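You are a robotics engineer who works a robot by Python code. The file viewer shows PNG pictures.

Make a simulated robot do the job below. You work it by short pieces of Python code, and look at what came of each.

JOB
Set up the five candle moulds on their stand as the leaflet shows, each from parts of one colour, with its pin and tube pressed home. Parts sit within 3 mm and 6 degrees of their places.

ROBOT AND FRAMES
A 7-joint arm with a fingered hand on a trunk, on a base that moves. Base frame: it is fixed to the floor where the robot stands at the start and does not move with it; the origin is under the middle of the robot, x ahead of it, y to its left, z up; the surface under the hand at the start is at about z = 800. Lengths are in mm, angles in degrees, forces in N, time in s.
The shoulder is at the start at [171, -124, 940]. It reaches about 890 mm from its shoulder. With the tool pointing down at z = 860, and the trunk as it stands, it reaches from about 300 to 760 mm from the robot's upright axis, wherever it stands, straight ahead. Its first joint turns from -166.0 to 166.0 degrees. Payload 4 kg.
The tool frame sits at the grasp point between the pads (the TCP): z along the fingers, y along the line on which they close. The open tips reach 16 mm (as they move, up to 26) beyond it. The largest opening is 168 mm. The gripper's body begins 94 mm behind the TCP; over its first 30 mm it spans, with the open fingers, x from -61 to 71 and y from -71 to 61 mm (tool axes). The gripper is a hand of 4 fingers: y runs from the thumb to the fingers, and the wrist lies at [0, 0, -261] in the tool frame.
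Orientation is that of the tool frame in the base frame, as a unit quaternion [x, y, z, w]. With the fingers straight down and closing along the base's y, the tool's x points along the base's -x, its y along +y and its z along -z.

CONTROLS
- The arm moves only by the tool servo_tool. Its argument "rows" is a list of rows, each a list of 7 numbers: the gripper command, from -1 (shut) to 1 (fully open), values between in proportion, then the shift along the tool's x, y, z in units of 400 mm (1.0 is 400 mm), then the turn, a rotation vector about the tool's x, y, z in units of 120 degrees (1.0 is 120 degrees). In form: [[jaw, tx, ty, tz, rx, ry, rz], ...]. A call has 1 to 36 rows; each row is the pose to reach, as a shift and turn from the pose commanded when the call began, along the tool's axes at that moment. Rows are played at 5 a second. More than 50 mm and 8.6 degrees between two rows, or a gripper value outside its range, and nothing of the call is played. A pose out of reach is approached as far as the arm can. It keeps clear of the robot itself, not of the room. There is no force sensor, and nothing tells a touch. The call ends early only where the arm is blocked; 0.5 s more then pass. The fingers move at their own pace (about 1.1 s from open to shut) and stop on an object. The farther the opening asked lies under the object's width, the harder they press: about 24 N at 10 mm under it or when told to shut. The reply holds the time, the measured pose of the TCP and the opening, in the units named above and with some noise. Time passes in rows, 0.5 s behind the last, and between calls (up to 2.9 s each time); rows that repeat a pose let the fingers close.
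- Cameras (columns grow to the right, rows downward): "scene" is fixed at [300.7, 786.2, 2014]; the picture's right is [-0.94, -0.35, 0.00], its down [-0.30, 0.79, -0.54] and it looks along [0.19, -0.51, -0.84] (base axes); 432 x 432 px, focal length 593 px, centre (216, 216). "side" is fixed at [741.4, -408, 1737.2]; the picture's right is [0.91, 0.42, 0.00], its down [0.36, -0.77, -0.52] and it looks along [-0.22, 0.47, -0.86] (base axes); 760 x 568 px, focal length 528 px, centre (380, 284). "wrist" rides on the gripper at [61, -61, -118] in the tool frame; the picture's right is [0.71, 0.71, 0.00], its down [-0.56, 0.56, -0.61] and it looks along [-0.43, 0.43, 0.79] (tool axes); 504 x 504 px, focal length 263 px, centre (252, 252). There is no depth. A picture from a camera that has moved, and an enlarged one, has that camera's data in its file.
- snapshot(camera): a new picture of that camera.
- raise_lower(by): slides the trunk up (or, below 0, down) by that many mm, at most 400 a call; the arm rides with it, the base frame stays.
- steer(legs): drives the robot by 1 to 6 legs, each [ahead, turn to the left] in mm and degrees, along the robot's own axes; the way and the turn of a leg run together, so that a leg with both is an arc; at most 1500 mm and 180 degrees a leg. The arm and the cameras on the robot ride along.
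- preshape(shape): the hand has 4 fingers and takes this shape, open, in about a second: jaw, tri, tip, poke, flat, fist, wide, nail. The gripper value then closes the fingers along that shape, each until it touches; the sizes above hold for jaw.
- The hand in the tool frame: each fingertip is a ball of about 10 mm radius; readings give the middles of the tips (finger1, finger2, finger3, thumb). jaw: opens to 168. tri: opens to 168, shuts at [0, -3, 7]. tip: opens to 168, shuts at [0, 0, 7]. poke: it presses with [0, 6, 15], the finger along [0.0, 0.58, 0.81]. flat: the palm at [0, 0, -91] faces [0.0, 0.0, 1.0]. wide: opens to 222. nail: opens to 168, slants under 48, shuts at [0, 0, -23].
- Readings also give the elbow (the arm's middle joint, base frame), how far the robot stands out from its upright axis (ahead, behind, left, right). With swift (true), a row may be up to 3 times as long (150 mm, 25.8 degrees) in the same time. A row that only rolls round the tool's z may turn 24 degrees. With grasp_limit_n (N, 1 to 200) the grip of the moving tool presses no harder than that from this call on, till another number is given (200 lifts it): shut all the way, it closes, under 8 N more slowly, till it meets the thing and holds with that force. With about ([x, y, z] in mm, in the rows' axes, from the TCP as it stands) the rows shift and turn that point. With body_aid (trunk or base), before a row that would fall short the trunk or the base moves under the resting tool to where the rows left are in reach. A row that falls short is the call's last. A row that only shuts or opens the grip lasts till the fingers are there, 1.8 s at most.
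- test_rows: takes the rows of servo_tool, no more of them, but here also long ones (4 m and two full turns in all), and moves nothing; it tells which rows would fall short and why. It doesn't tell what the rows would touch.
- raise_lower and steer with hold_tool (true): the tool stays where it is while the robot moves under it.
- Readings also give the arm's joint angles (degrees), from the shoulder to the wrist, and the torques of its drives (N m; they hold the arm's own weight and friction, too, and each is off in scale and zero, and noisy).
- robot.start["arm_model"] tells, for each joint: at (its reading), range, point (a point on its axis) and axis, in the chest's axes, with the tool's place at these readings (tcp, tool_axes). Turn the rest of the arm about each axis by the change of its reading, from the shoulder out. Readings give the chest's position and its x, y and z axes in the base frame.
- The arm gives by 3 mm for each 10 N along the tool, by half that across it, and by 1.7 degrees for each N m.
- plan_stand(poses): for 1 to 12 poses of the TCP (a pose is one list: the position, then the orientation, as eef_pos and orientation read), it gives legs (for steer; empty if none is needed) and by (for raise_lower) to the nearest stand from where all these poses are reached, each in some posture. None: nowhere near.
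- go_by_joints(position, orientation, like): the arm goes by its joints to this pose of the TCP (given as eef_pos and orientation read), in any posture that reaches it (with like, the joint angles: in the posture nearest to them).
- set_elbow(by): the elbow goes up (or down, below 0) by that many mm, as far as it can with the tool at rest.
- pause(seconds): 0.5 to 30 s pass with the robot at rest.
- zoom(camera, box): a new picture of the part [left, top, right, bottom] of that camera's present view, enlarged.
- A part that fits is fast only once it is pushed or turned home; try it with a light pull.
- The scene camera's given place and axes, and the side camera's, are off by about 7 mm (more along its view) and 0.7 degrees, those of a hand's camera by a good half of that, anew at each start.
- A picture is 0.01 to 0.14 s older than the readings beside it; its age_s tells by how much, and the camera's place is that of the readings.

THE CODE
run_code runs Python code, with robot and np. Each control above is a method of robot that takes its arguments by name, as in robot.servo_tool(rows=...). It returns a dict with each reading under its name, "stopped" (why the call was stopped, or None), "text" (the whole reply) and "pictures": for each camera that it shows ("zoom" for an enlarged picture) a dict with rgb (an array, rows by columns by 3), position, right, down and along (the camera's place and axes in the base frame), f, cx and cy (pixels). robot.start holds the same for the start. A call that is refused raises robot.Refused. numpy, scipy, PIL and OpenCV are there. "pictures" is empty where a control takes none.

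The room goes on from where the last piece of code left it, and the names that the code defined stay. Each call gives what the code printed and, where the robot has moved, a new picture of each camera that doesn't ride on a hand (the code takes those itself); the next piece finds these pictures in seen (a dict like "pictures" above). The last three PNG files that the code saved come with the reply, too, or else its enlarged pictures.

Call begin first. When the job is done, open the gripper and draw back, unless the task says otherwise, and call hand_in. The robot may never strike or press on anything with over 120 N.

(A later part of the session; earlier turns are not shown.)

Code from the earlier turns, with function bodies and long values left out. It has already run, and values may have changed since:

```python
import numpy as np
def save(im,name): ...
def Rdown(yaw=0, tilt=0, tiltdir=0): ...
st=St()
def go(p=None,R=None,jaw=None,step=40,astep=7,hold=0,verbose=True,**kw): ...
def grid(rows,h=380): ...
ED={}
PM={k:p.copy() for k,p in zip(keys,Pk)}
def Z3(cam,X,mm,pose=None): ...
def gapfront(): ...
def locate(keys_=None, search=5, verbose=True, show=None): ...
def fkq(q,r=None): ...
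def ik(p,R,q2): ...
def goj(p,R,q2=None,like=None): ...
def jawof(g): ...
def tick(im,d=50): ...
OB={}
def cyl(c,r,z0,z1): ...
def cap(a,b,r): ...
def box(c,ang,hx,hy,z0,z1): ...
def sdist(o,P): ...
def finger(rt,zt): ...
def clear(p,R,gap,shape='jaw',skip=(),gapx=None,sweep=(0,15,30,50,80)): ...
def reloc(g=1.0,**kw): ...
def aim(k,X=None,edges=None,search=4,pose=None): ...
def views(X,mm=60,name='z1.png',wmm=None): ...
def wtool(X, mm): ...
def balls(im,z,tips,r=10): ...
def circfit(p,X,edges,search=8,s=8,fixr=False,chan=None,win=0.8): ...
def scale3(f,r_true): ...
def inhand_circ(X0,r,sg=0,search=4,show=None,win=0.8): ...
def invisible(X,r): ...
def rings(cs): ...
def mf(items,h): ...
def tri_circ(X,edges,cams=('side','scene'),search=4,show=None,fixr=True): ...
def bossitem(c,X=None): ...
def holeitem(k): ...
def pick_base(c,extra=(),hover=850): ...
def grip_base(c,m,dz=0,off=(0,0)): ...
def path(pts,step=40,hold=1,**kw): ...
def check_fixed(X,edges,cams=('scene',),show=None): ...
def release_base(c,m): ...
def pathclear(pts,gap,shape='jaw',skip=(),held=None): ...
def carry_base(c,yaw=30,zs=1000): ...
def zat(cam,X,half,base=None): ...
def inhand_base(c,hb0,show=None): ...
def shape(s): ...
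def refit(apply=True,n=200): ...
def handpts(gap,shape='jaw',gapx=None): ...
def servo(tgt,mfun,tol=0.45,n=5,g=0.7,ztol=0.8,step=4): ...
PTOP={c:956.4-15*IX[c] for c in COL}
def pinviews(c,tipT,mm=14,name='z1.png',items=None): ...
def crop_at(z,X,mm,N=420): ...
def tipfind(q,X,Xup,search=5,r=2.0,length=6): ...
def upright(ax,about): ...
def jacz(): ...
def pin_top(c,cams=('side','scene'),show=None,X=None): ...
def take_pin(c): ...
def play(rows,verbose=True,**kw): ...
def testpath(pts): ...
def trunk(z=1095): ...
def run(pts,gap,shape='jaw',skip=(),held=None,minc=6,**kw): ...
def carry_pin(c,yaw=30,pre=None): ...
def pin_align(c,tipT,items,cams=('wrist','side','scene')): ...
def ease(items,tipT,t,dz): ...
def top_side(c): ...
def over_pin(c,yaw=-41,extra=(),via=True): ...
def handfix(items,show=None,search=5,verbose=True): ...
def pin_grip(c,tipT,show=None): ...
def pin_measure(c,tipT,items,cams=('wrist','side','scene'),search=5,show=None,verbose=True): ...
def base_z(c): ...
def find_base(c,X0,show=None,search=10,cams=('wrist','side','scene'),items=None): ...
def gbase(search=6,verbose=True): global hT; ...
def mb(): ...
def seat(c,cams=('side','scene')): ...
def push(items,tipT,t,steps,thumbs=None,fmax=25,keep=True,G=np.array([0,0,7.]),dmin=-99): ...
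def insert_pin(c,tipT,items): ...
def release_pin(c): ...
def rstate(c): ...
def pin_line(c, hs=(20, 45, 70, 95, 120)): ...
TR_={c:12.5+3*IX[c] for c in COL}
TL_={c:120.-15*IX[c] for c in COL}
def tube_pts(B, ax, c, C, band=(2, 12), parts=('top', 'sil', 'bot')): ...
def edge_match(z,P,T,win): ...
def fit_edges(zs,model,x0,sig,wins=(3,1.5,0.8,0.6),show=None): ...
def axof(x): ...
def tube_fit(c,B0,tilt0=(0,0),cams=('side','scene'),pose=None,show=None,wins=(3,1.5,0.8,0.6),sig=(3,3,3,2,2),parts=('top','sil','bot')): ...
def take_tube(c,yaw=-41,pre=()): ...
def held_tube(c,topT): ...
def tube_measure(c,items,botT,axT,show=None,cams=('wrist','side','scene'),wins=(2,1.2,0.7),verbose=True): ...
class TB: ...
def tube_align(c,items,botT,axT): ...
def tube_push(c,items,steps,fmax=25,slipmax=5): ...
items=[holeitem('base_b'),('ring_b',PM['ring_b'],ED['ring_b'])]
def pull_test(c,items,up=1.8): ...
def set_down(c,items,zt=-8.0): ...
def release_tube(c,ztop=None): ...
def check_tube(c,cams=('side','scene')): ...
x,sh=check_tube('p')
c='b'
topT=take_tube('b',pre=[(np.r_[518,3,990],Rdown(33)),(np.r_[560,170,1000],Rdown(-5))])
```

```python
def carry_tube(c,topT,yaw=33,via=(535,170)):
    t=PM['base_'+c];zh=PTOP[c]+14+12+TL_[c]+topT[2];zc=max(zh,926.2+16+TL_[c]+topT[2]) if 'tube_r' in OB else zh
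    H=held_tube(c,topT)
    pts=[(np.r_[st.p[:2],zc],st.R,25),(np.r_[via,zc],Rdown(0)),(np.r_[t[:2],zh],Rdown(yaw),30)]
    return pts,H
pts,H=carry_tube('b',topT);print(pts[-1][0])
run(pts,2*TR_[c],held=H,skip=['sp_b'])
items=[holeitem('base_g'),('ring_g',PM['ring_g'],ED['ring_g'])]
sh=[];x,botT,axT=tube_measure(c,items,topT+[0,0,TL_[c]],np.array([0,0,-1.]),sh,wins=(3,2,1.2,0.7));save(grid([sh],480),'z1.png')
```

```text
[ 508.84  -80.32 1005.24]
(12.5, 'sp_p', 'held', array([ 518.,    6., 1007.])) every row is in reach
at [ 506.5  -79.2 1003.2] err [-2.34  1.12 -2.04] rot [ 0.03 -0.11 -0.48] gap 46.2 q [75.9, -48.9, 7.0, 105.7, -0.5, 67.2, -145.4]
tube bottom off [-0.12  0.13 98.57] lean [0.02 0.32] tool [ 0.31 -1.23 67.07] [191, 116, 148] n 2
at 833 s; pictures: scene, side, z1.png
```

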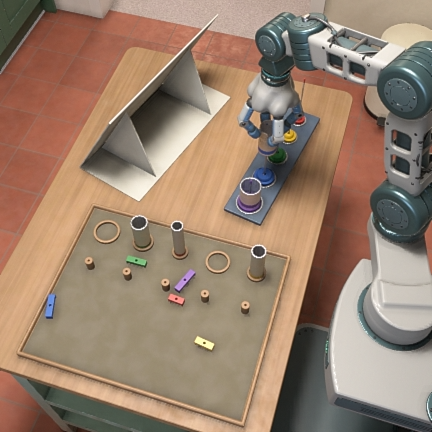

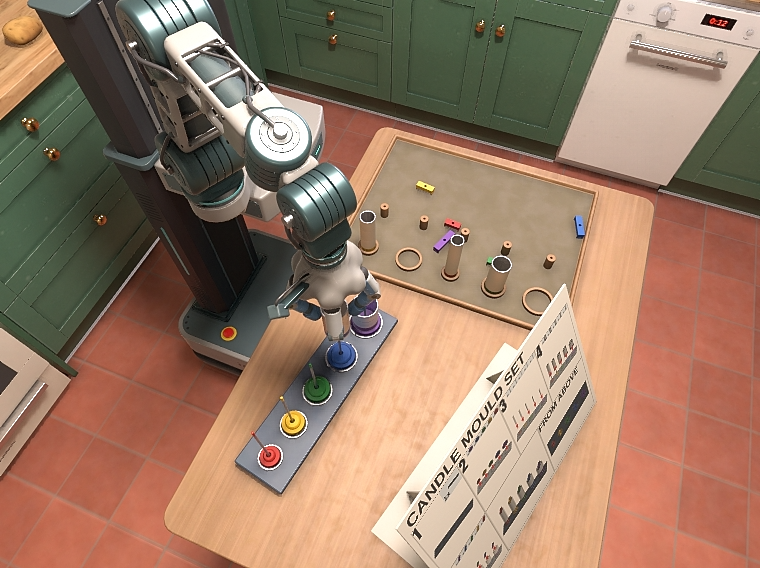

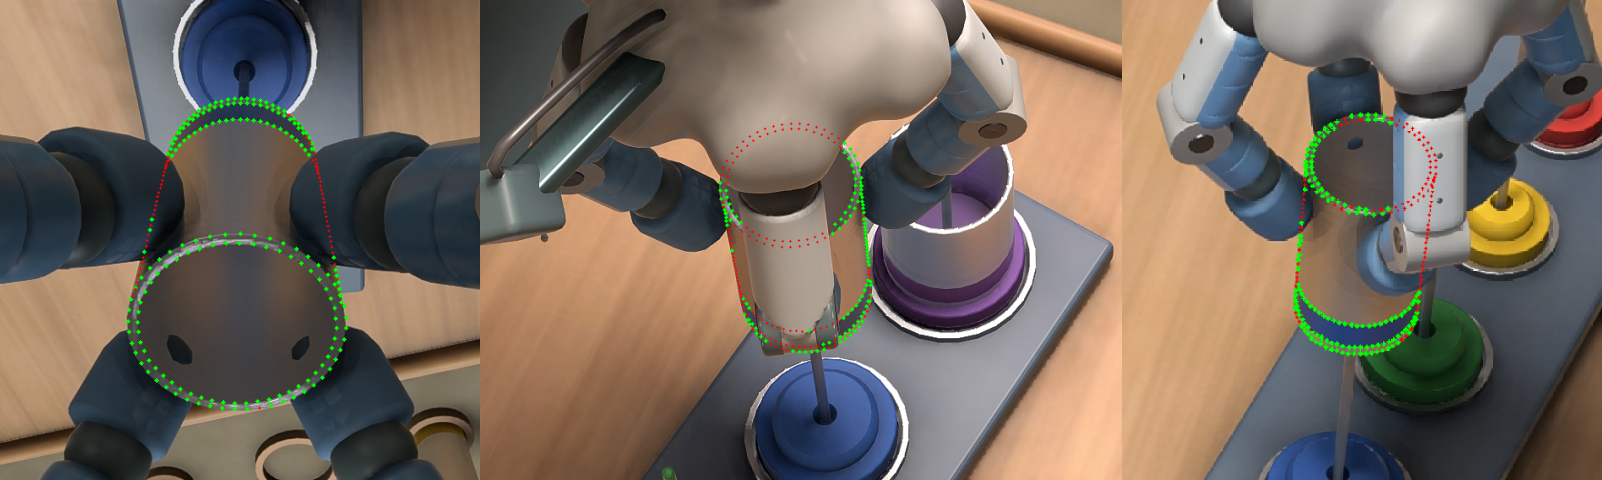

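```python
def downclear(c,botT):
    t=PM['base_'+c]
    return pathclear([(np.r_[t[:2],828+botT[2]-4],st.R)],2*TR_[c]+16,'jaw',skip=['sp_'+c,'sb_'+c,'ring_'+c]),testpath([(np.r_[t[:2],828+botT[2]-12],st.R)])
dc=downclear(c,botT);print(dc);assert dc[0][0]>6
tube_align(c,items,botT,axT)
```

```text
((22.3, 'st_p', 'f2', array([509., -80., 891.])), 'every row is in reach')
servo left [ 0.11 -0.13  0.01] after 0 gap 46.2 tq [-9.97, -5.95]
tube bottom off [ 0.71  0.31 19.91] lean [0.12 0.37] tool [ 0.26 -1.13 67.4 ] [187, 101, 151] n 2
servo left [ 0.27 -0.27 -0.91] after 2 gap 46.2 tq [-10.4, -5.58]
servo left [ 0.3   0.08 -0.29] after 2 gap 46.1 tq [-10.47, -5.33]
tube bottom off [-0.29 -0.08  3.33] lean [0.1  0.38] tool [ 0.28 -1.15 67.62] [180, 110, 155] n 2
at 841 s; pictures: scene, side, z3.png
```

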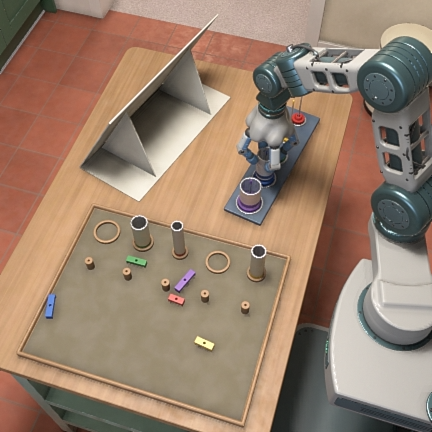

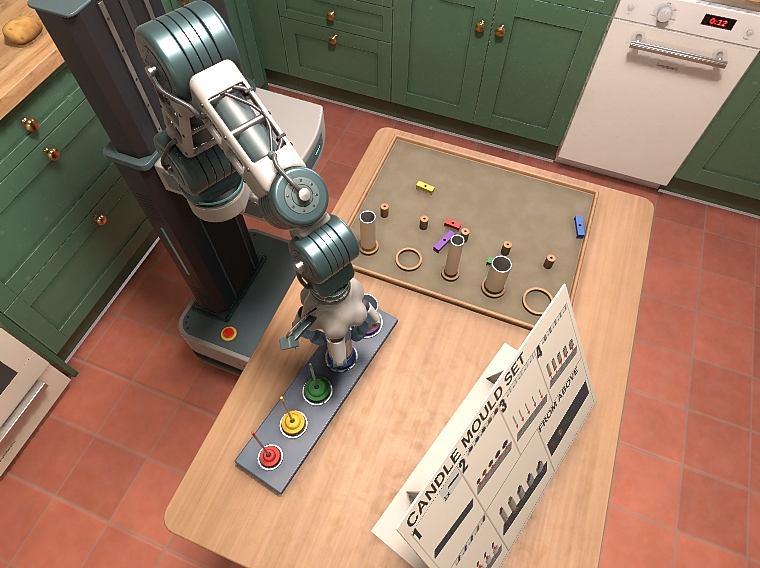

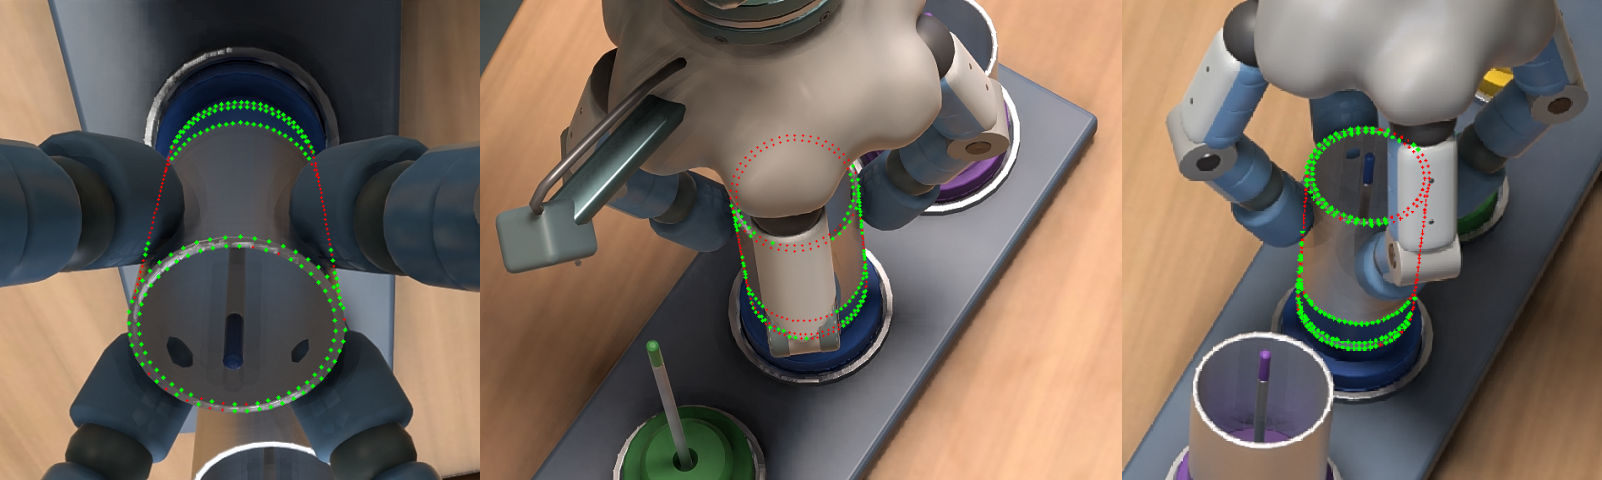

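```python
go(hold=2,grasp_limit_n=28,jaw=jawof(2*TR_[c]-20),verbose=False)
x,TB.bot,TB.ax=tube_measure(c,items,TB.bot,TB.ax);TB.x=x
tube_push(c,items,[3,3,3,2,2,2,2,2,2,2],fmax=23)
```

```text
tube bottom off [-0.05 -0.04  3.46] lean [-0.18  0.42] tool [ 0.03 -1.28 67.44] [172, 103, 151] n 2
bottom [-0.25  0.58  0.69] lean [-0.18  0.44] slip -0.1 lag 0.3 F [-0.5  0.8]
bottom [-0.04  0.32 -2.12] lean [-0.15  0.47] slip -0.1 lag 0.5 F [0.1 0.3]
bottom [ 0.26  0.14 -4.93] lean [-0.14  0.27] slip -0.1 lag 0.7 F [0.5 0.9]
bottom [ 0.26 -0.01 -7.47] lean [-0.15  0.12] slip 0.1 lag -0.0 F [-0.6  0.3]
bottom [ 0.23 -0.29 -8.67] lean [-0.03  0.23] slip 0.1 lag 0.7 F [-0.8  1.3]
bottom [-0.28 -0.65 -8.44] lean [0.1  0.29] slip 0.4 lag 2.7 F [4.6 3.4]
bottom [-0.17 -0.7  -8.49] lean [0.03 0.28] slip 0.6 lag 4.4 F [7.7 9.6]
bottom [-0.06 -0.61 -8.49] lean [-0.01  0.24] slip 0.7 lag 6.3 F [12.7 12.7]
bottom [-0.02 -0.49 -8.51] lean [-0.04  0.41] slip 1.0 lag 8.0 F [16.3 15.8]
bottom [ 0.09 -0.54 -8.53] lean [-0.01  0.25] slip 1.5 lag 9.5 F [17.9 16.9]
at 857 s; pictures: scene, side, z1.png
```

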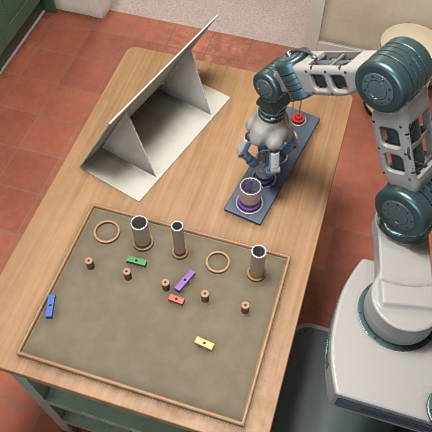

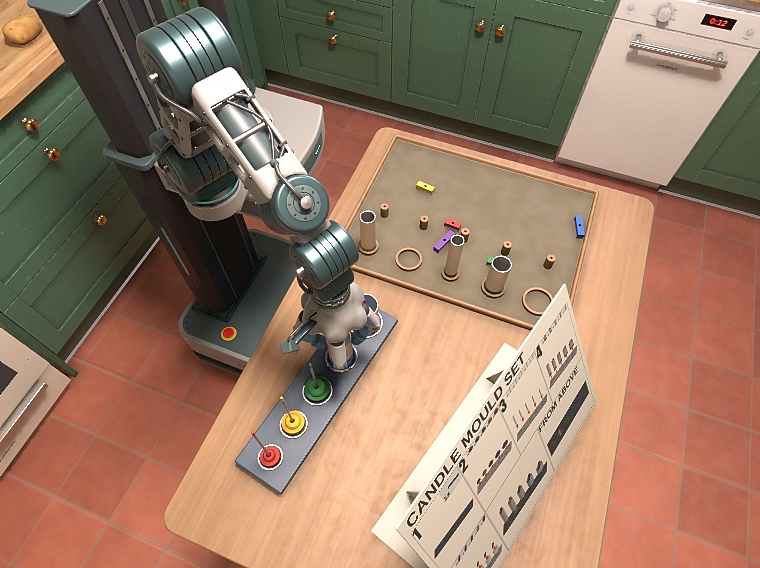

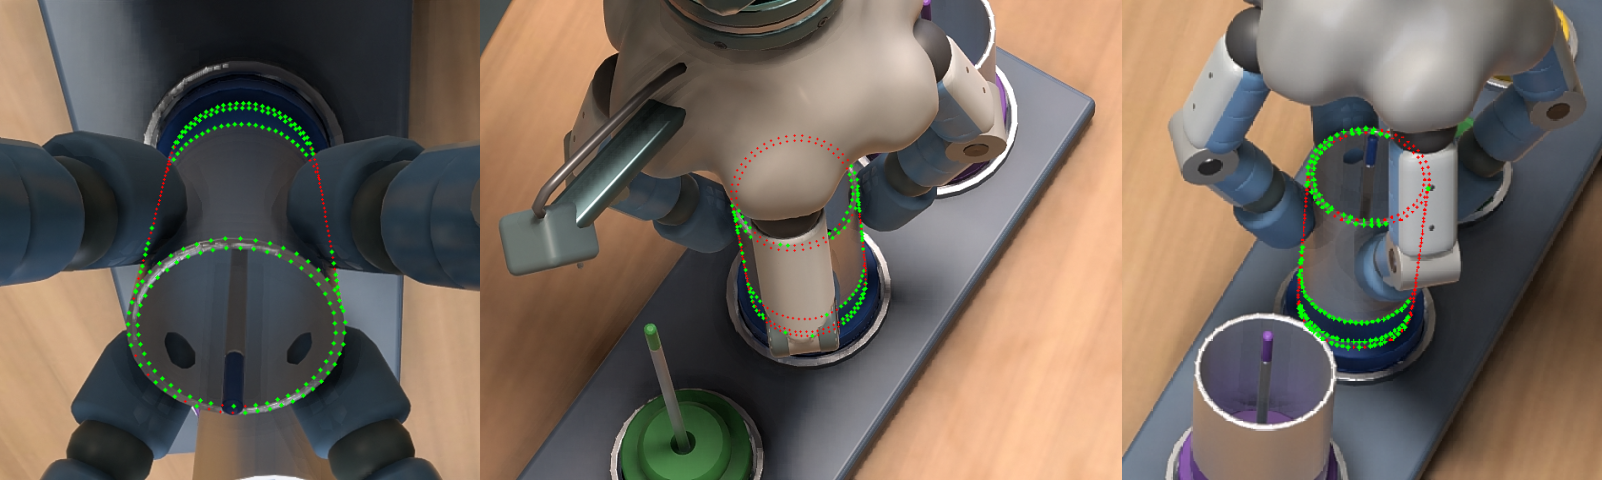

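```python
def ease(c,items,lag):
    go(st.p+[0,0,lag-1.5],step=2,hold=1,verbose=False)
    x,TB.bot,TB.ax=tube_measure(c,items,TB.bot,TB.ax);TB.x=x
lag0=st.lag
tube_push(c,items,[2,1.5],fmax=7)
ease(c,items,lag0+st.lag)
pull_test(c,items,up=1.5)
```

```text
bottom [ 0.13 -0.48 -8.57] lean [0.07 0.35] slip 0.3 lag 1.6 F [4.2 4.2]
bottom [ 0.23 -0.46 -8.58] lean [0.09 0.44] slip 0.7 lag 2.8 F [9.5 9. ]
tube bottom off [-0.6  -0.11 -8.36] lean [-0.14  0.34] tool [ 0.16 -1.09 65.7 ] [184, 109, 134] n 2
bottom [-0.73 -0.15 -8.33] [-10.32, -4.8] [ 0.07 -1.13 65.77]
bottom [-0.96 -0.46 -7.87] [-11.39, -4.62] [-0.25 -1.18 65.89]
bottom [-0.93 -0.63 -7.38] [-11.15, -5.47] [-0.19 -1.17 65.89]
bottom [-1.72 -0.04 -5.49] [-10.89, -5.48] [ 0.26 -0.88 65.81]
at 863 s; pictures: scene, side, z1.png
```

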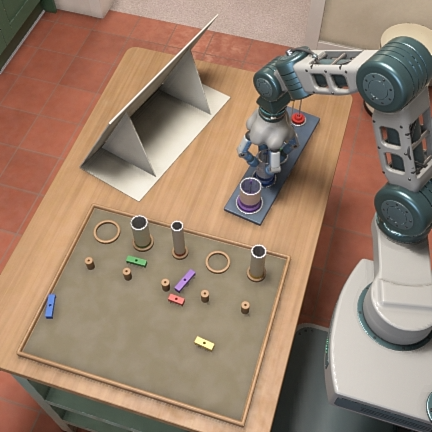

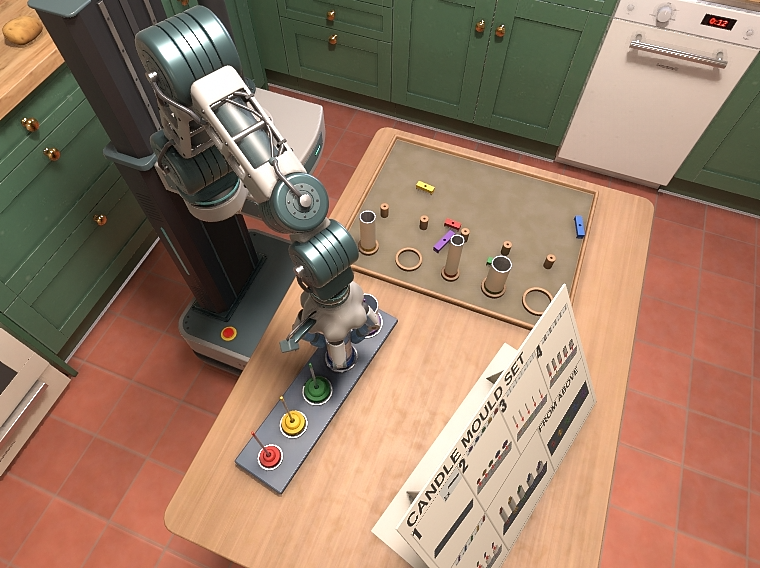

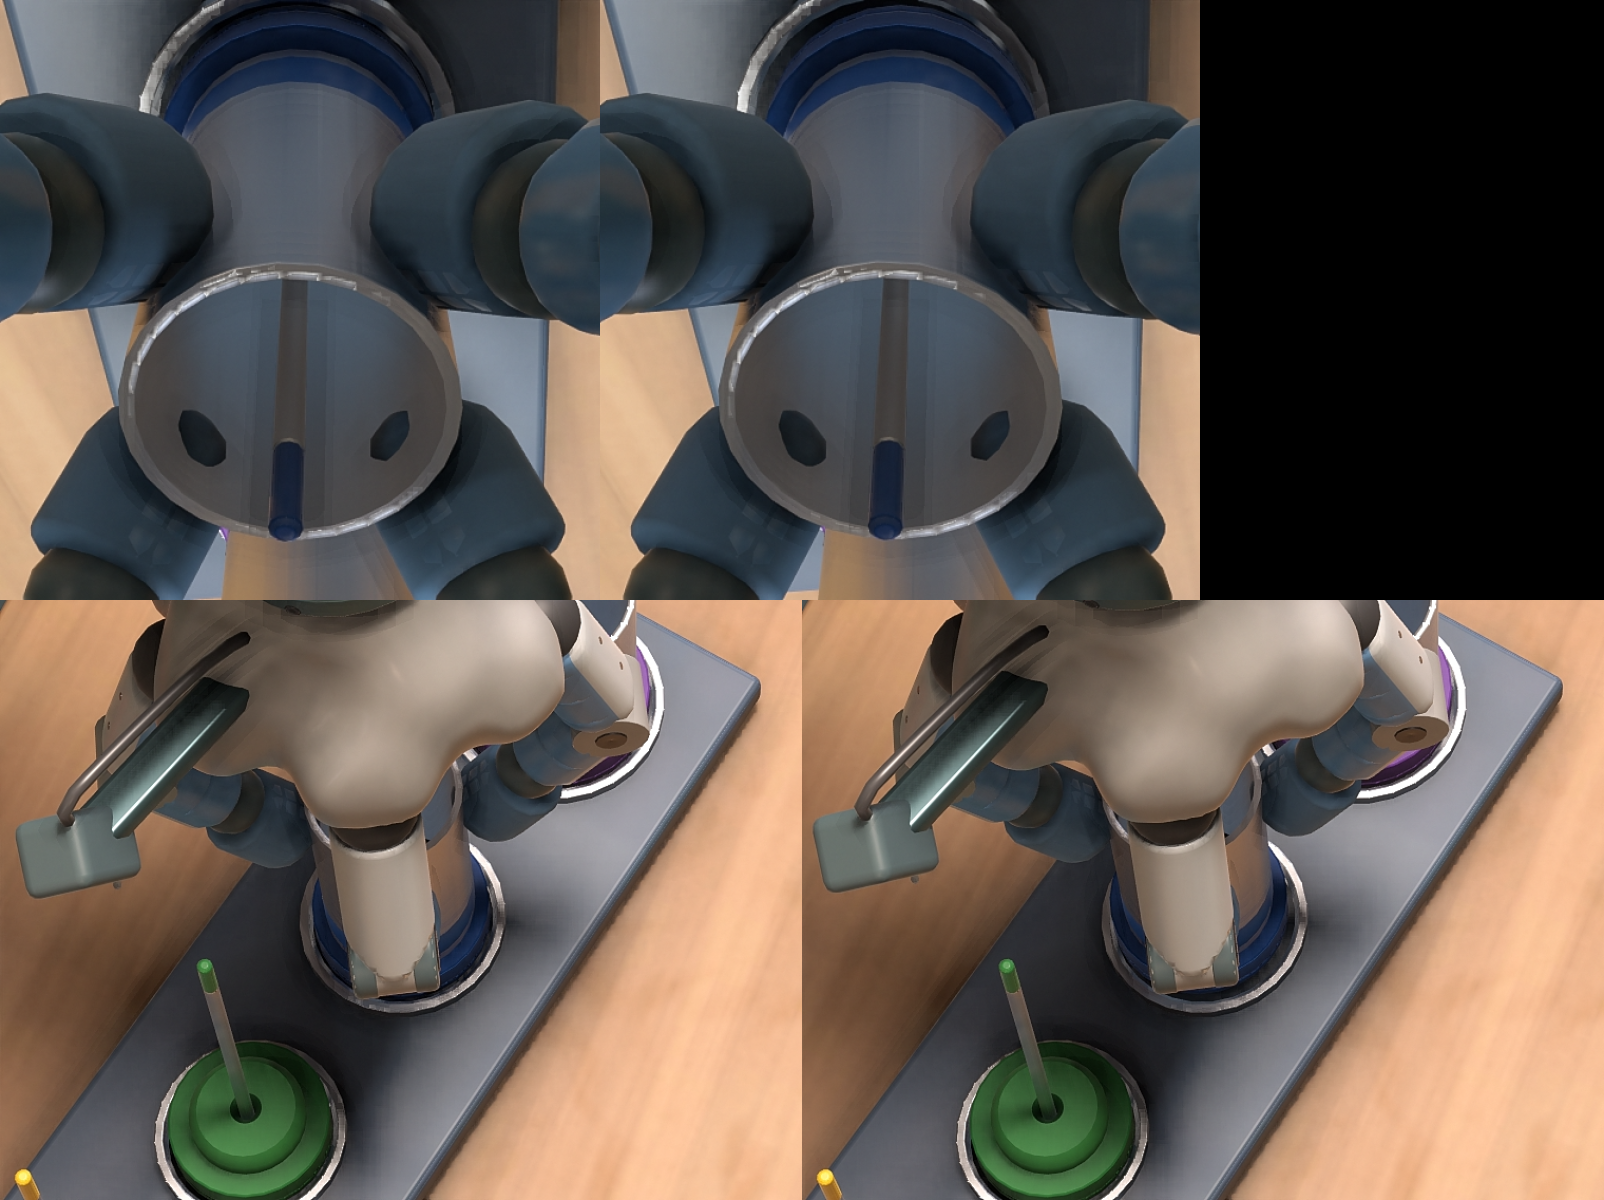

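```python
set_down('b',items,zt=-8.4)
release_tube('b')
x,sh=check_tube('b');save(grid([sh],480),'z1.png')
```

```text
bottom [-0.61  0.11 -6.32] ring off [-0.57  0.34] [-10.81, -5.59]
bottom [ 0.45  0.05 -7.69] ring off [0.49 0.27] [-11.08, -5.09]
bottom [ 0.48  0.01 -8.27] ring off [0.52 0.23] [-10.16, -4.73]
[[38.0, -0.1, 5.5], [-0.2, 39.2, 6.0], [-38.9, 0.4, 6.8], [0.0, -38.9, 6.3]]
(25.3, 'st_p', 'f2', array([509., -80., 904.])) every row is in reach
at [508.1 -78.3 959.6] err [-1.14  2.06 -0.8 ] rot [ 0.07 -0.22 -0.37] gap 59.5 q [77.3, -50.8, 11.0, 109.8, -0.3, 59.1, -145.0]
tube b bottom [ 0.28  0.21 -8.48] ring off [0.32 0.43] lean [ 0.21 -0.  ] [164, 194]
at 869 s; pictures: scene, side, z1.png
```

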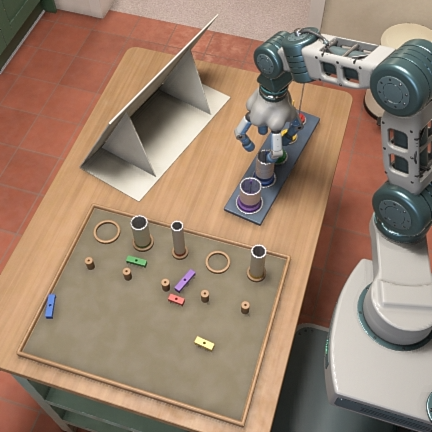

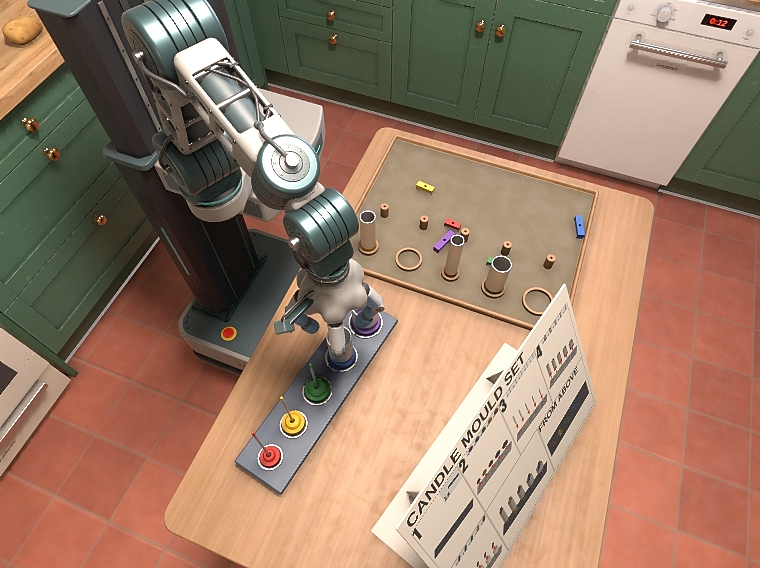

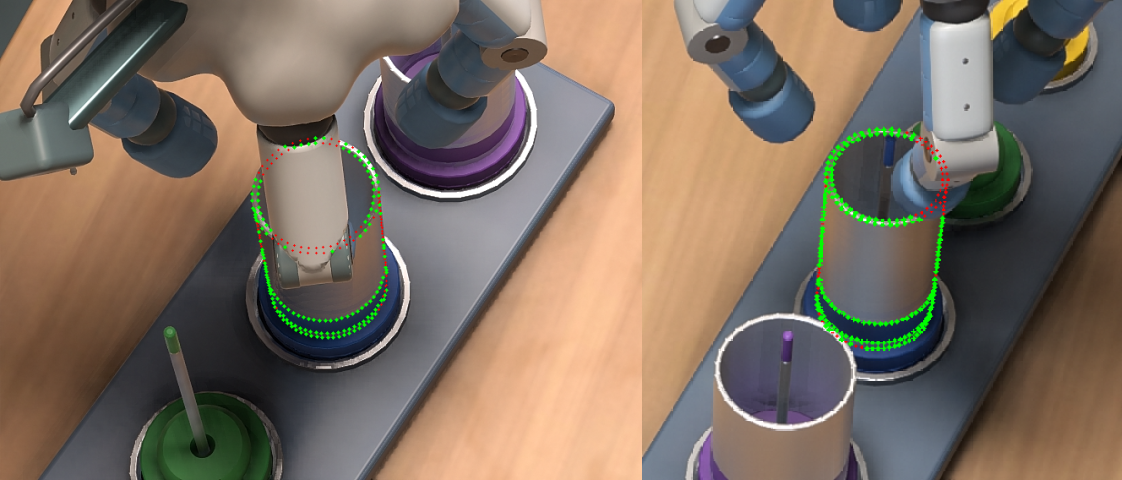

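```python
PM['base_b'][:2]=x[:2]
print(st.last['chest position'])
c='g'
topT=take_tube('g',pre=[(np.r_[st.p[:2],995],Rdown(33)),(np.r_[600,150,1000],Rdown(-10))])
```

```text
[77.9, 210.4, 1085.2]
(40.3, 'sp_b', 'f2', array([509., -80., 969.])) every row is in reach
at [713.8 191.3 919.8] err [-1.92 -1.17 -2.26] rot [0.25 0.03 0.14] gap 51.4 q [35.4, -39.9, 32.4, 86.3, -0.4, 61.3, -40.6]
servo left [-0.19 -0.7  -0.36] after 1 gap 51.4 tq [-13.94, -6.05]
servo left [-0.06 -0.   -0.26] after 3 gap 51.4 tq [-14.54, -5.27]
[[25.6, -0.5, 6.5], [0.2, 26.1, 6.1], [-25.6, 0.3, 5.9], [0.0, -25.1, 7.1]] 33.7
top in hand [-0.04  0.55 -9.06] 0.85
at 884 s; pictures: scene, side, z3.png
```

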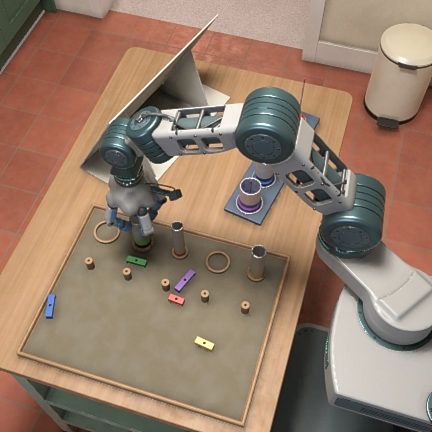

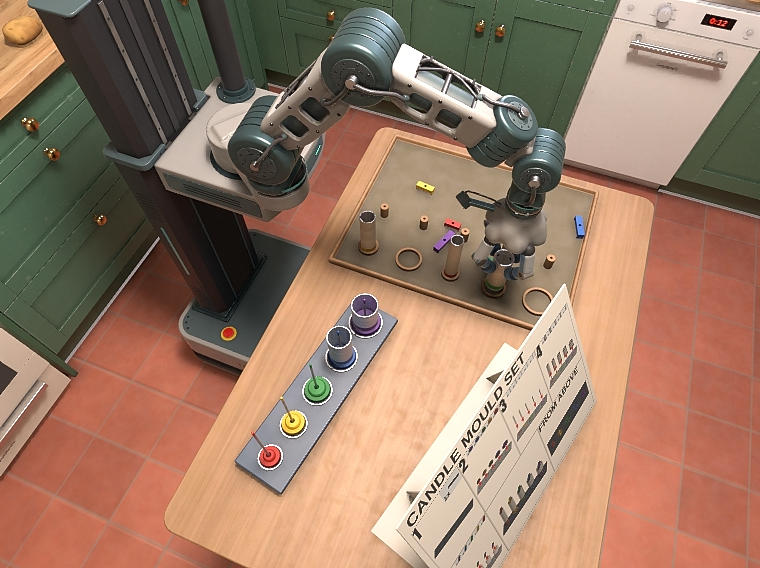

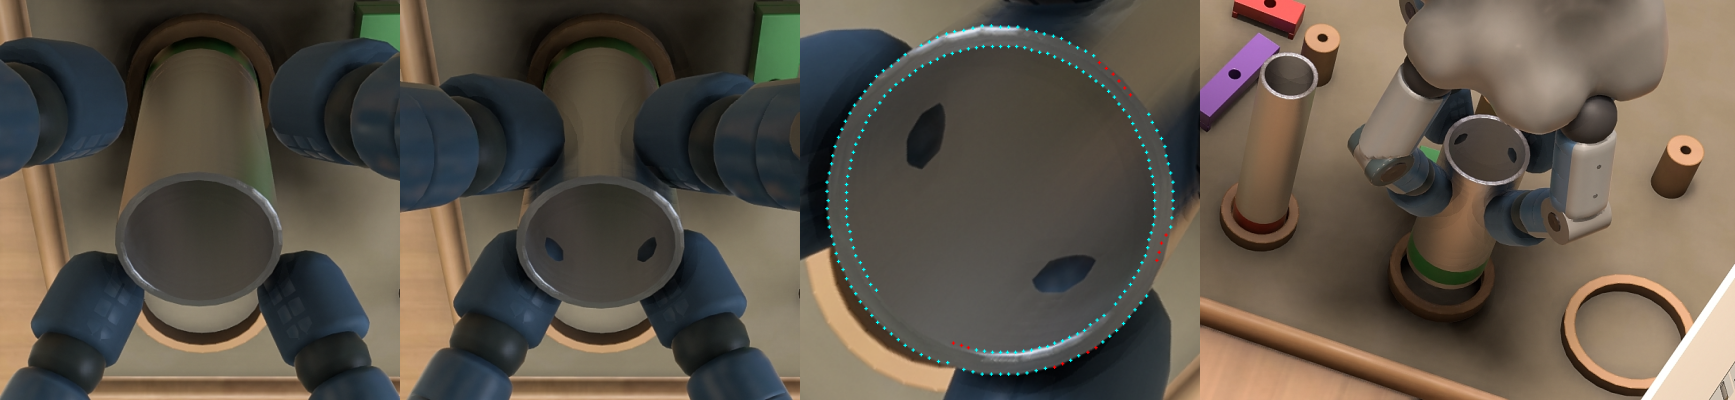

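```python
pts,H=carry_tube('g',topT,via=(590,60));pts[-1]=(pts[-1][0]+[0,0,3],)+pts[-1][1:];print(pts[-1][0])
run(pts,2*TR_[c],held=H,skip=['sp_g','wr'])
items=[holeitem('base_y'),('ring_y',PM['ring_y'],ED['ring_y'])]
sh=[];x,botT,axT=tube_measure(c,items,topT+[0,0,TL_[c]],np.array([0,0,-1.]),sh,wins=(3,2,1.2,0.7));save(grid([sh],480),'z1.png')
print(downclear(c,botT))
```

```text
[ 500.09 -157.18 1036.34]
(20.6, 'sp_b', 'held', array([ 530.,  -85., 1035.])) every row is in reach
at [ 499.5 -155.7 1034.3] err [-0.59  1.48 -2.04] rot [-0.19 -0.17 -0.12] gap 33.7 q [78.9, -42.0, 13.0, 91.5, 0.5, 75.1, -156.5]
tube bottom off [  0.49  -0.57 116.69] lean [-0.47  0.71] tool [ 0.47 -0.82 80.29] [203, 69, 155] n 2
((20.4, 'st_b', 'f2', array([ 500., -157.,  904.])), 'every row is in reach')
at 889 s; pictures: scene, side, z1.png
```

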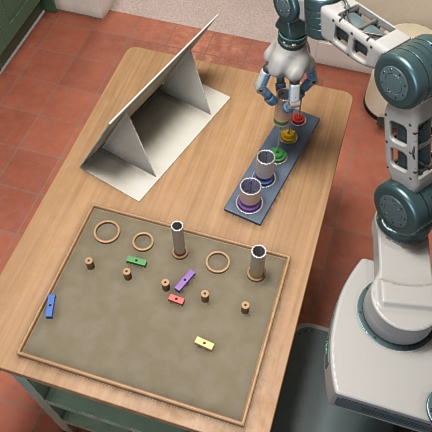

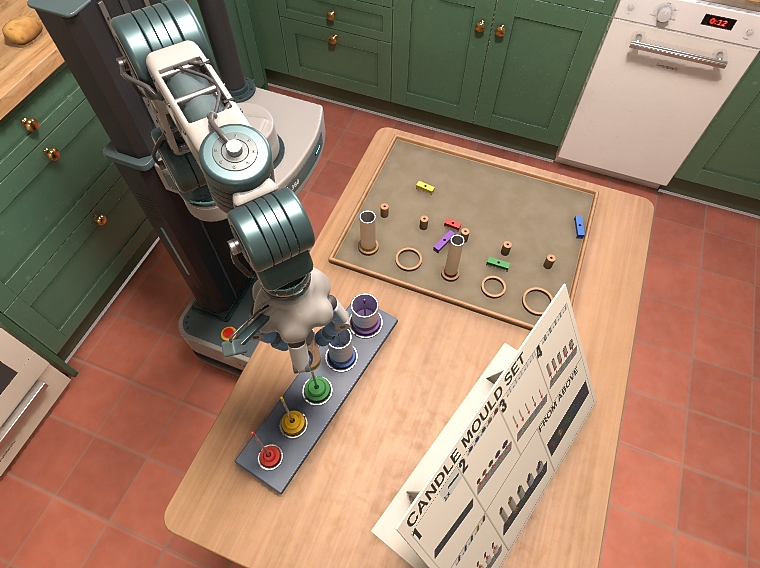

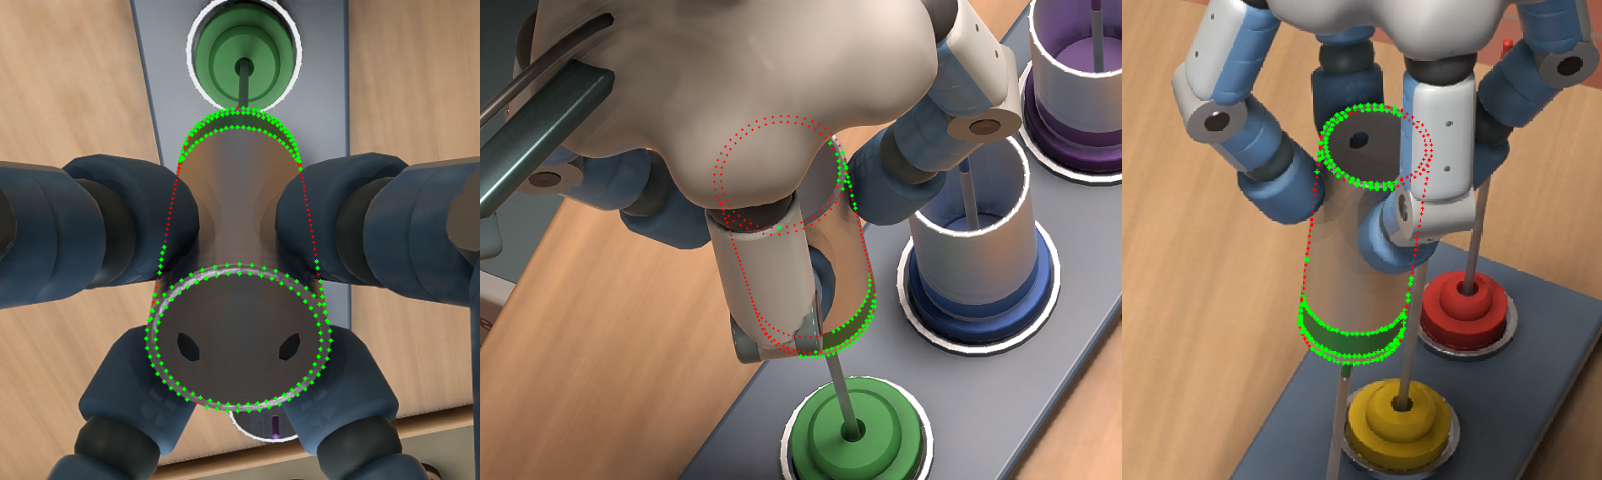

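```python
tube_align(c,items,botT,axT)
go(hold=2,grasp_limit_n=28,jaw=jawof(2*TR_[c]-20),verbose=False)
x,TB.bot,TB.ax=tube_measure(c,items,TB.bot,TB.ax);TB.x=x
assert np.hypot(*(x[:2]-PM['base_'+c][:2]))<1.8
tube_push(c,items,[3,3,3,2,2,2,2,2,2,2,2,2],fmax=22)
```

```text
servo left [-0.56 -0.54  0.04] after 0 gap 34.0 tq [-11.58, -6.02]
tube bottom off [ 1.33 -0.08 16.67] lean [-0.21 -0.22] tool [ 0.19 -0.82 80.76] [194, 62, 152] n 2
servo left [ 0.61 -0.47 -0.39] after 2 gap 33.3 tq [-12.34, -5.77]
servo left [-0.61 -0.   -0.02] after 3 gap 33.3 tq [-12.53, -5.8]
tube bottom off [ 0.6  -0.01  3.01] lean [ 0.08 -0.7 ] tool [ 0.19 -0.27 80.78] [197, 63, 132] n 2
tube bottom off [ 1.05 -0.22  3.33] lean [-0.37 -0.51] tool [-0.09 -0.62 80.32] [192, 61, 125] n 2
bottom [ 0.03 -0.31  0.24] lean [-0.37 -0.51] slip 0.0 lag -0.1 F [-0.2 -1.2]
bottom [ 0.86 -0.19 -2.7 ] lean [-0.29 -0.55] slip 0.0 lag -0.1 F [-0.4 -1.1]
bottom [ 0.5   0.25 -5.31] lean [ 0.09 -0.22] slip -0.0 lag 0.4 F [ 0.6 -1.3]
bottom [ 0.71  0.04 -6.78] lean [-0.05 -0.32] slip -0.1 lag 1.0 F [-0.1  1. ]
bottom [ 0.53  0.26 -8.81] lean [-0.08 -0.02] slip 0.1 lag 0.8 F [3.2 3.4]
bottom [ 0.3  -0.57 -8.56] lean [0.14 0.04] slip 0.5 lag 2.6 F [6.8 6.5]
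bottom [ 0.3  -0.61 -8.59] lean [0.23 0.04] slip 0.8 lag 4.2 F [12.4  9.6]
bottom [ 0.36 -0.57 -8.59] lean [0.13 0.29] slip 0.9 lag 6.2 F [13.6 12.8]
bottom [ 0.43 -0.63 -8.66] lean [0.27 0.03] slip 1.2 lag 7.8 F [16.9 15.6]
bottom [ 0.43 -0.72 -8.7 ] lean [0.26 0.01] slip 1.3 lag 9.6 F [21.8 20.4]
bottom [ 0.37 -0.61 -8.65] lean [-0.05  0.4 ] slip 1.4 lag 11.7 F [24.3 25.2]
at 912 s; pictures: scene, side, z3.png, z1.png
```

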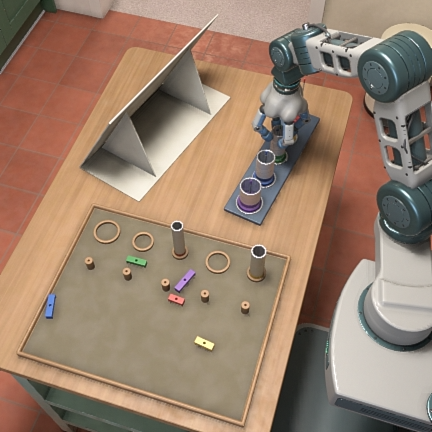

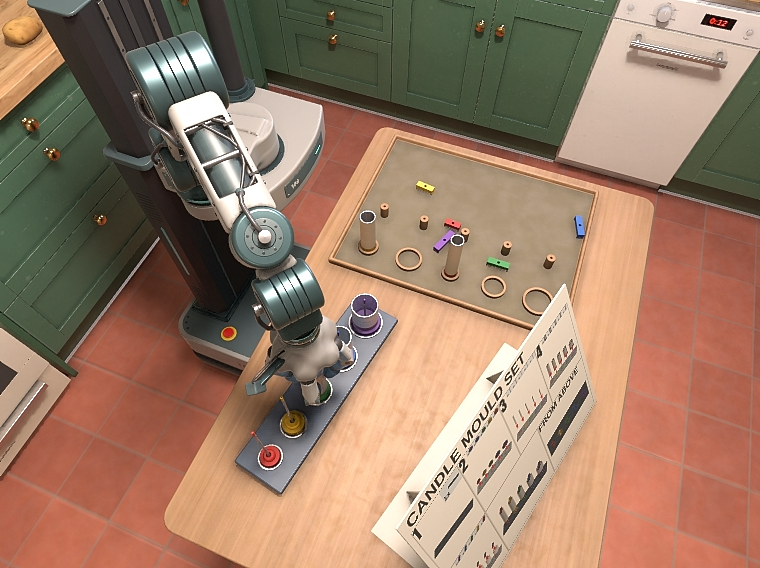

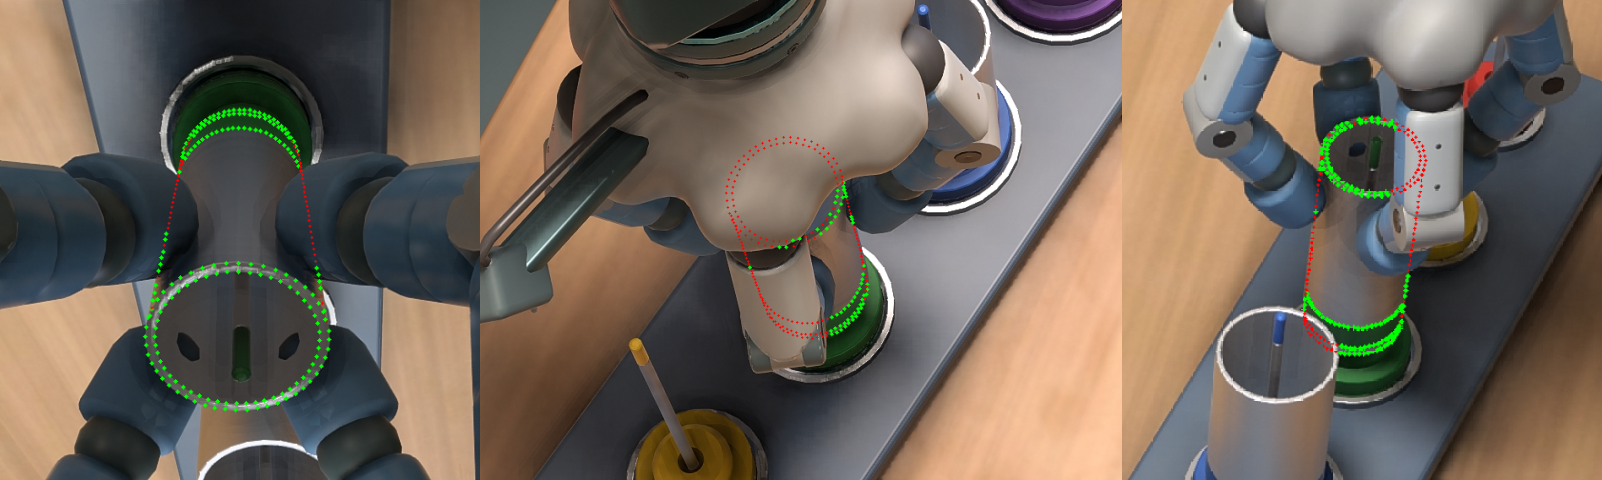

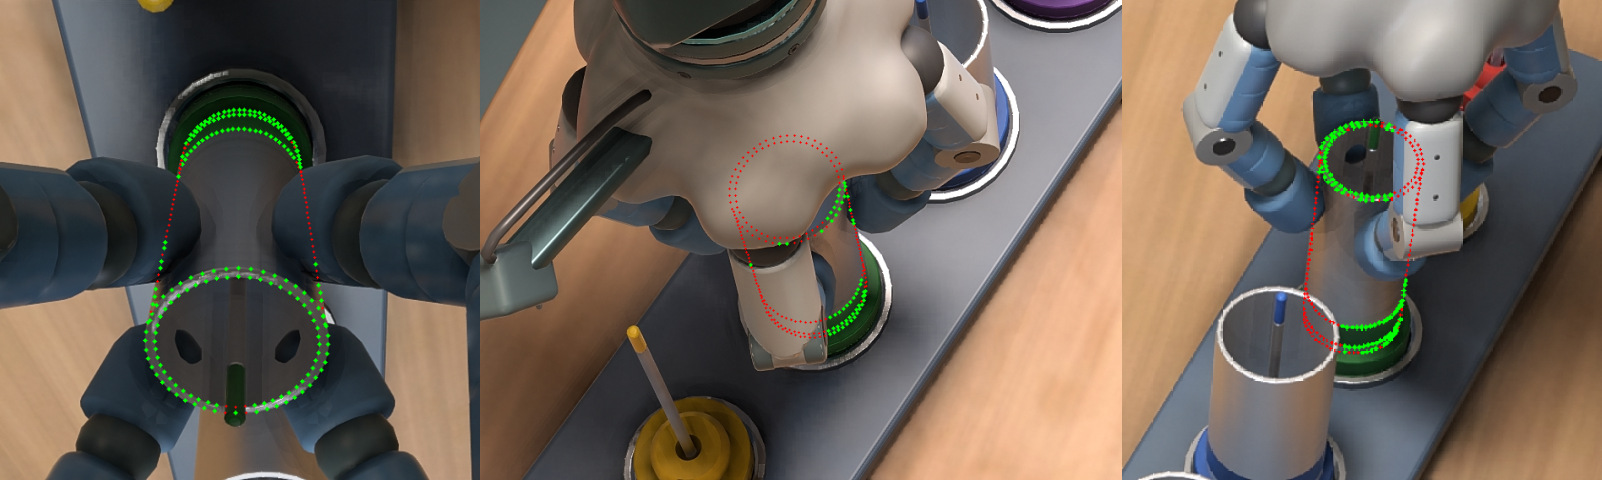

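```python
ease(c,items,st.lag)
pull_test(c,items,up=1.2)
```

```text
tube bottom off [ 0.26 -0.57 -8.52] lean [0.07 0.16] tool [ 0.86 -0.76 79.7 ] [185, 50, 116] n 2
bottom [ 0.12 -0.5  -8.35] [-11.05, -3.97] [ 0.5  -1.17 79.8 ]
bottom [ 0.09 -0.48 -8.34] [-11.72, -5.17] [ 0.54 -1.06 79.83]
bottom [-0.28 -0.56 -7.88] [-12.4, -5.73] [ 0.68 -0.98 79.92]
bottom [-0.43 -0.34 -5.96] [-12.42, -5.91] [ 0.58 -0.69 79.91]
at 917 s; pictures: scene, side, z1.png
```

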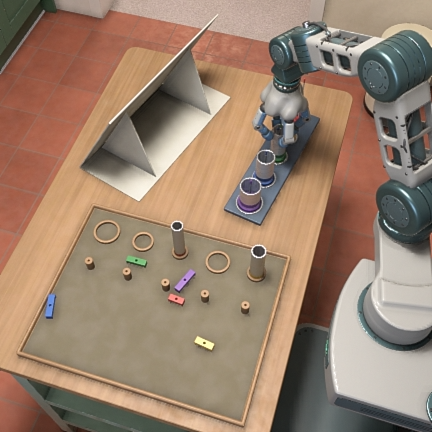

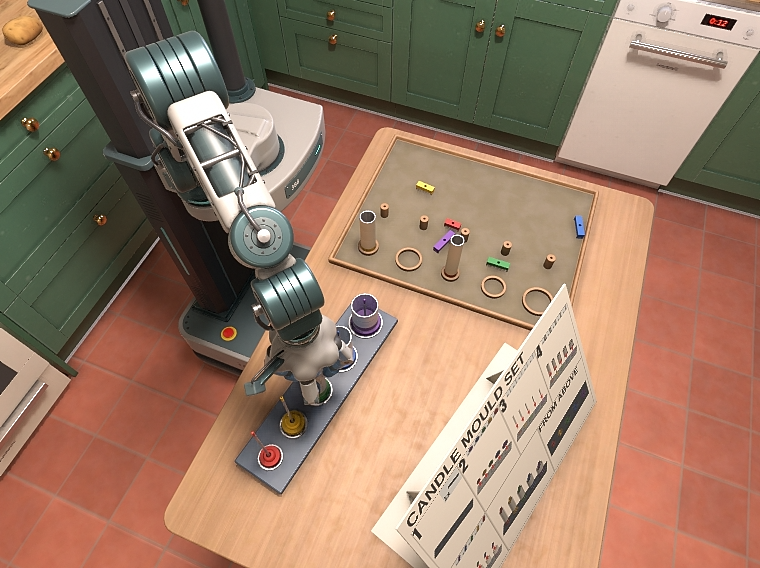

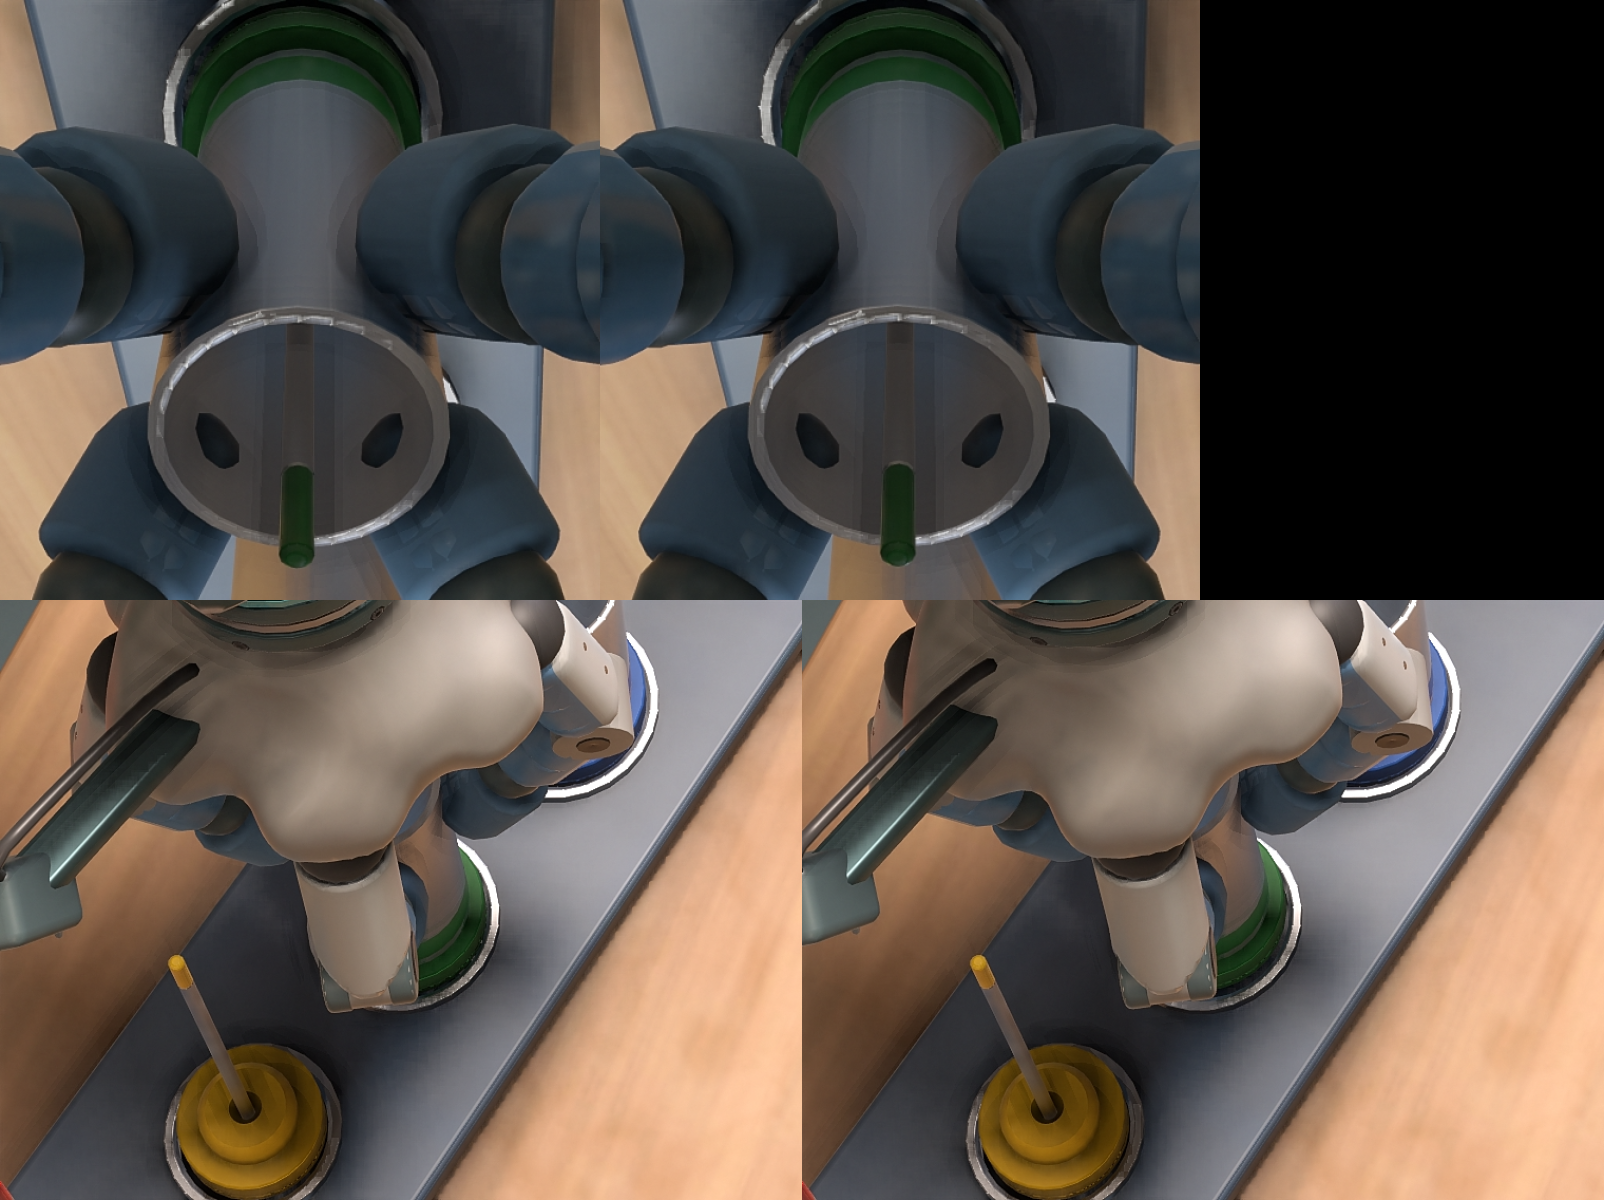

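```python
set_down('g',items,zt=-8.4)
release_tube('g')
x,sh=check_tube('g');save(grid([sh],480),'z1.png');print(st.last['chest position'])
```

```text
bottom [-0.15 -0.64 -7.42] ring off [-0.31  0.31] [-12.28, -5.26]
bottom [ 0.21 -0.45 -8.37] ring off [0.06 0.49] [-12.26, -5.37]
[[36.1, 0.3, 6.2], [1.0, 36.2, 7.5], [-35.8, 0.3, 7.9], [0.2, -36.2, 6.8]]
(24.7, 'st_b', 'f2', array([ 500., -158.,  919.])) every row is in reach
at [ 498.  -156.6  975.1] err [-2.44  1.41 -0.3 ] rot [-0.11 -0.39 -0.23] gap 53.6 q [80.2, -42.9, 17.2, 97.7, -1.1, 65.6, -155.4]
tube g bottom [ 0.32  0.02 -8.35] ring off [0.16 0.96] lean [0.13 0.02] [134, 138]
[78.5, 210.0, 1084.2]
at 922 s; pictures: scene, side, z1.png
```

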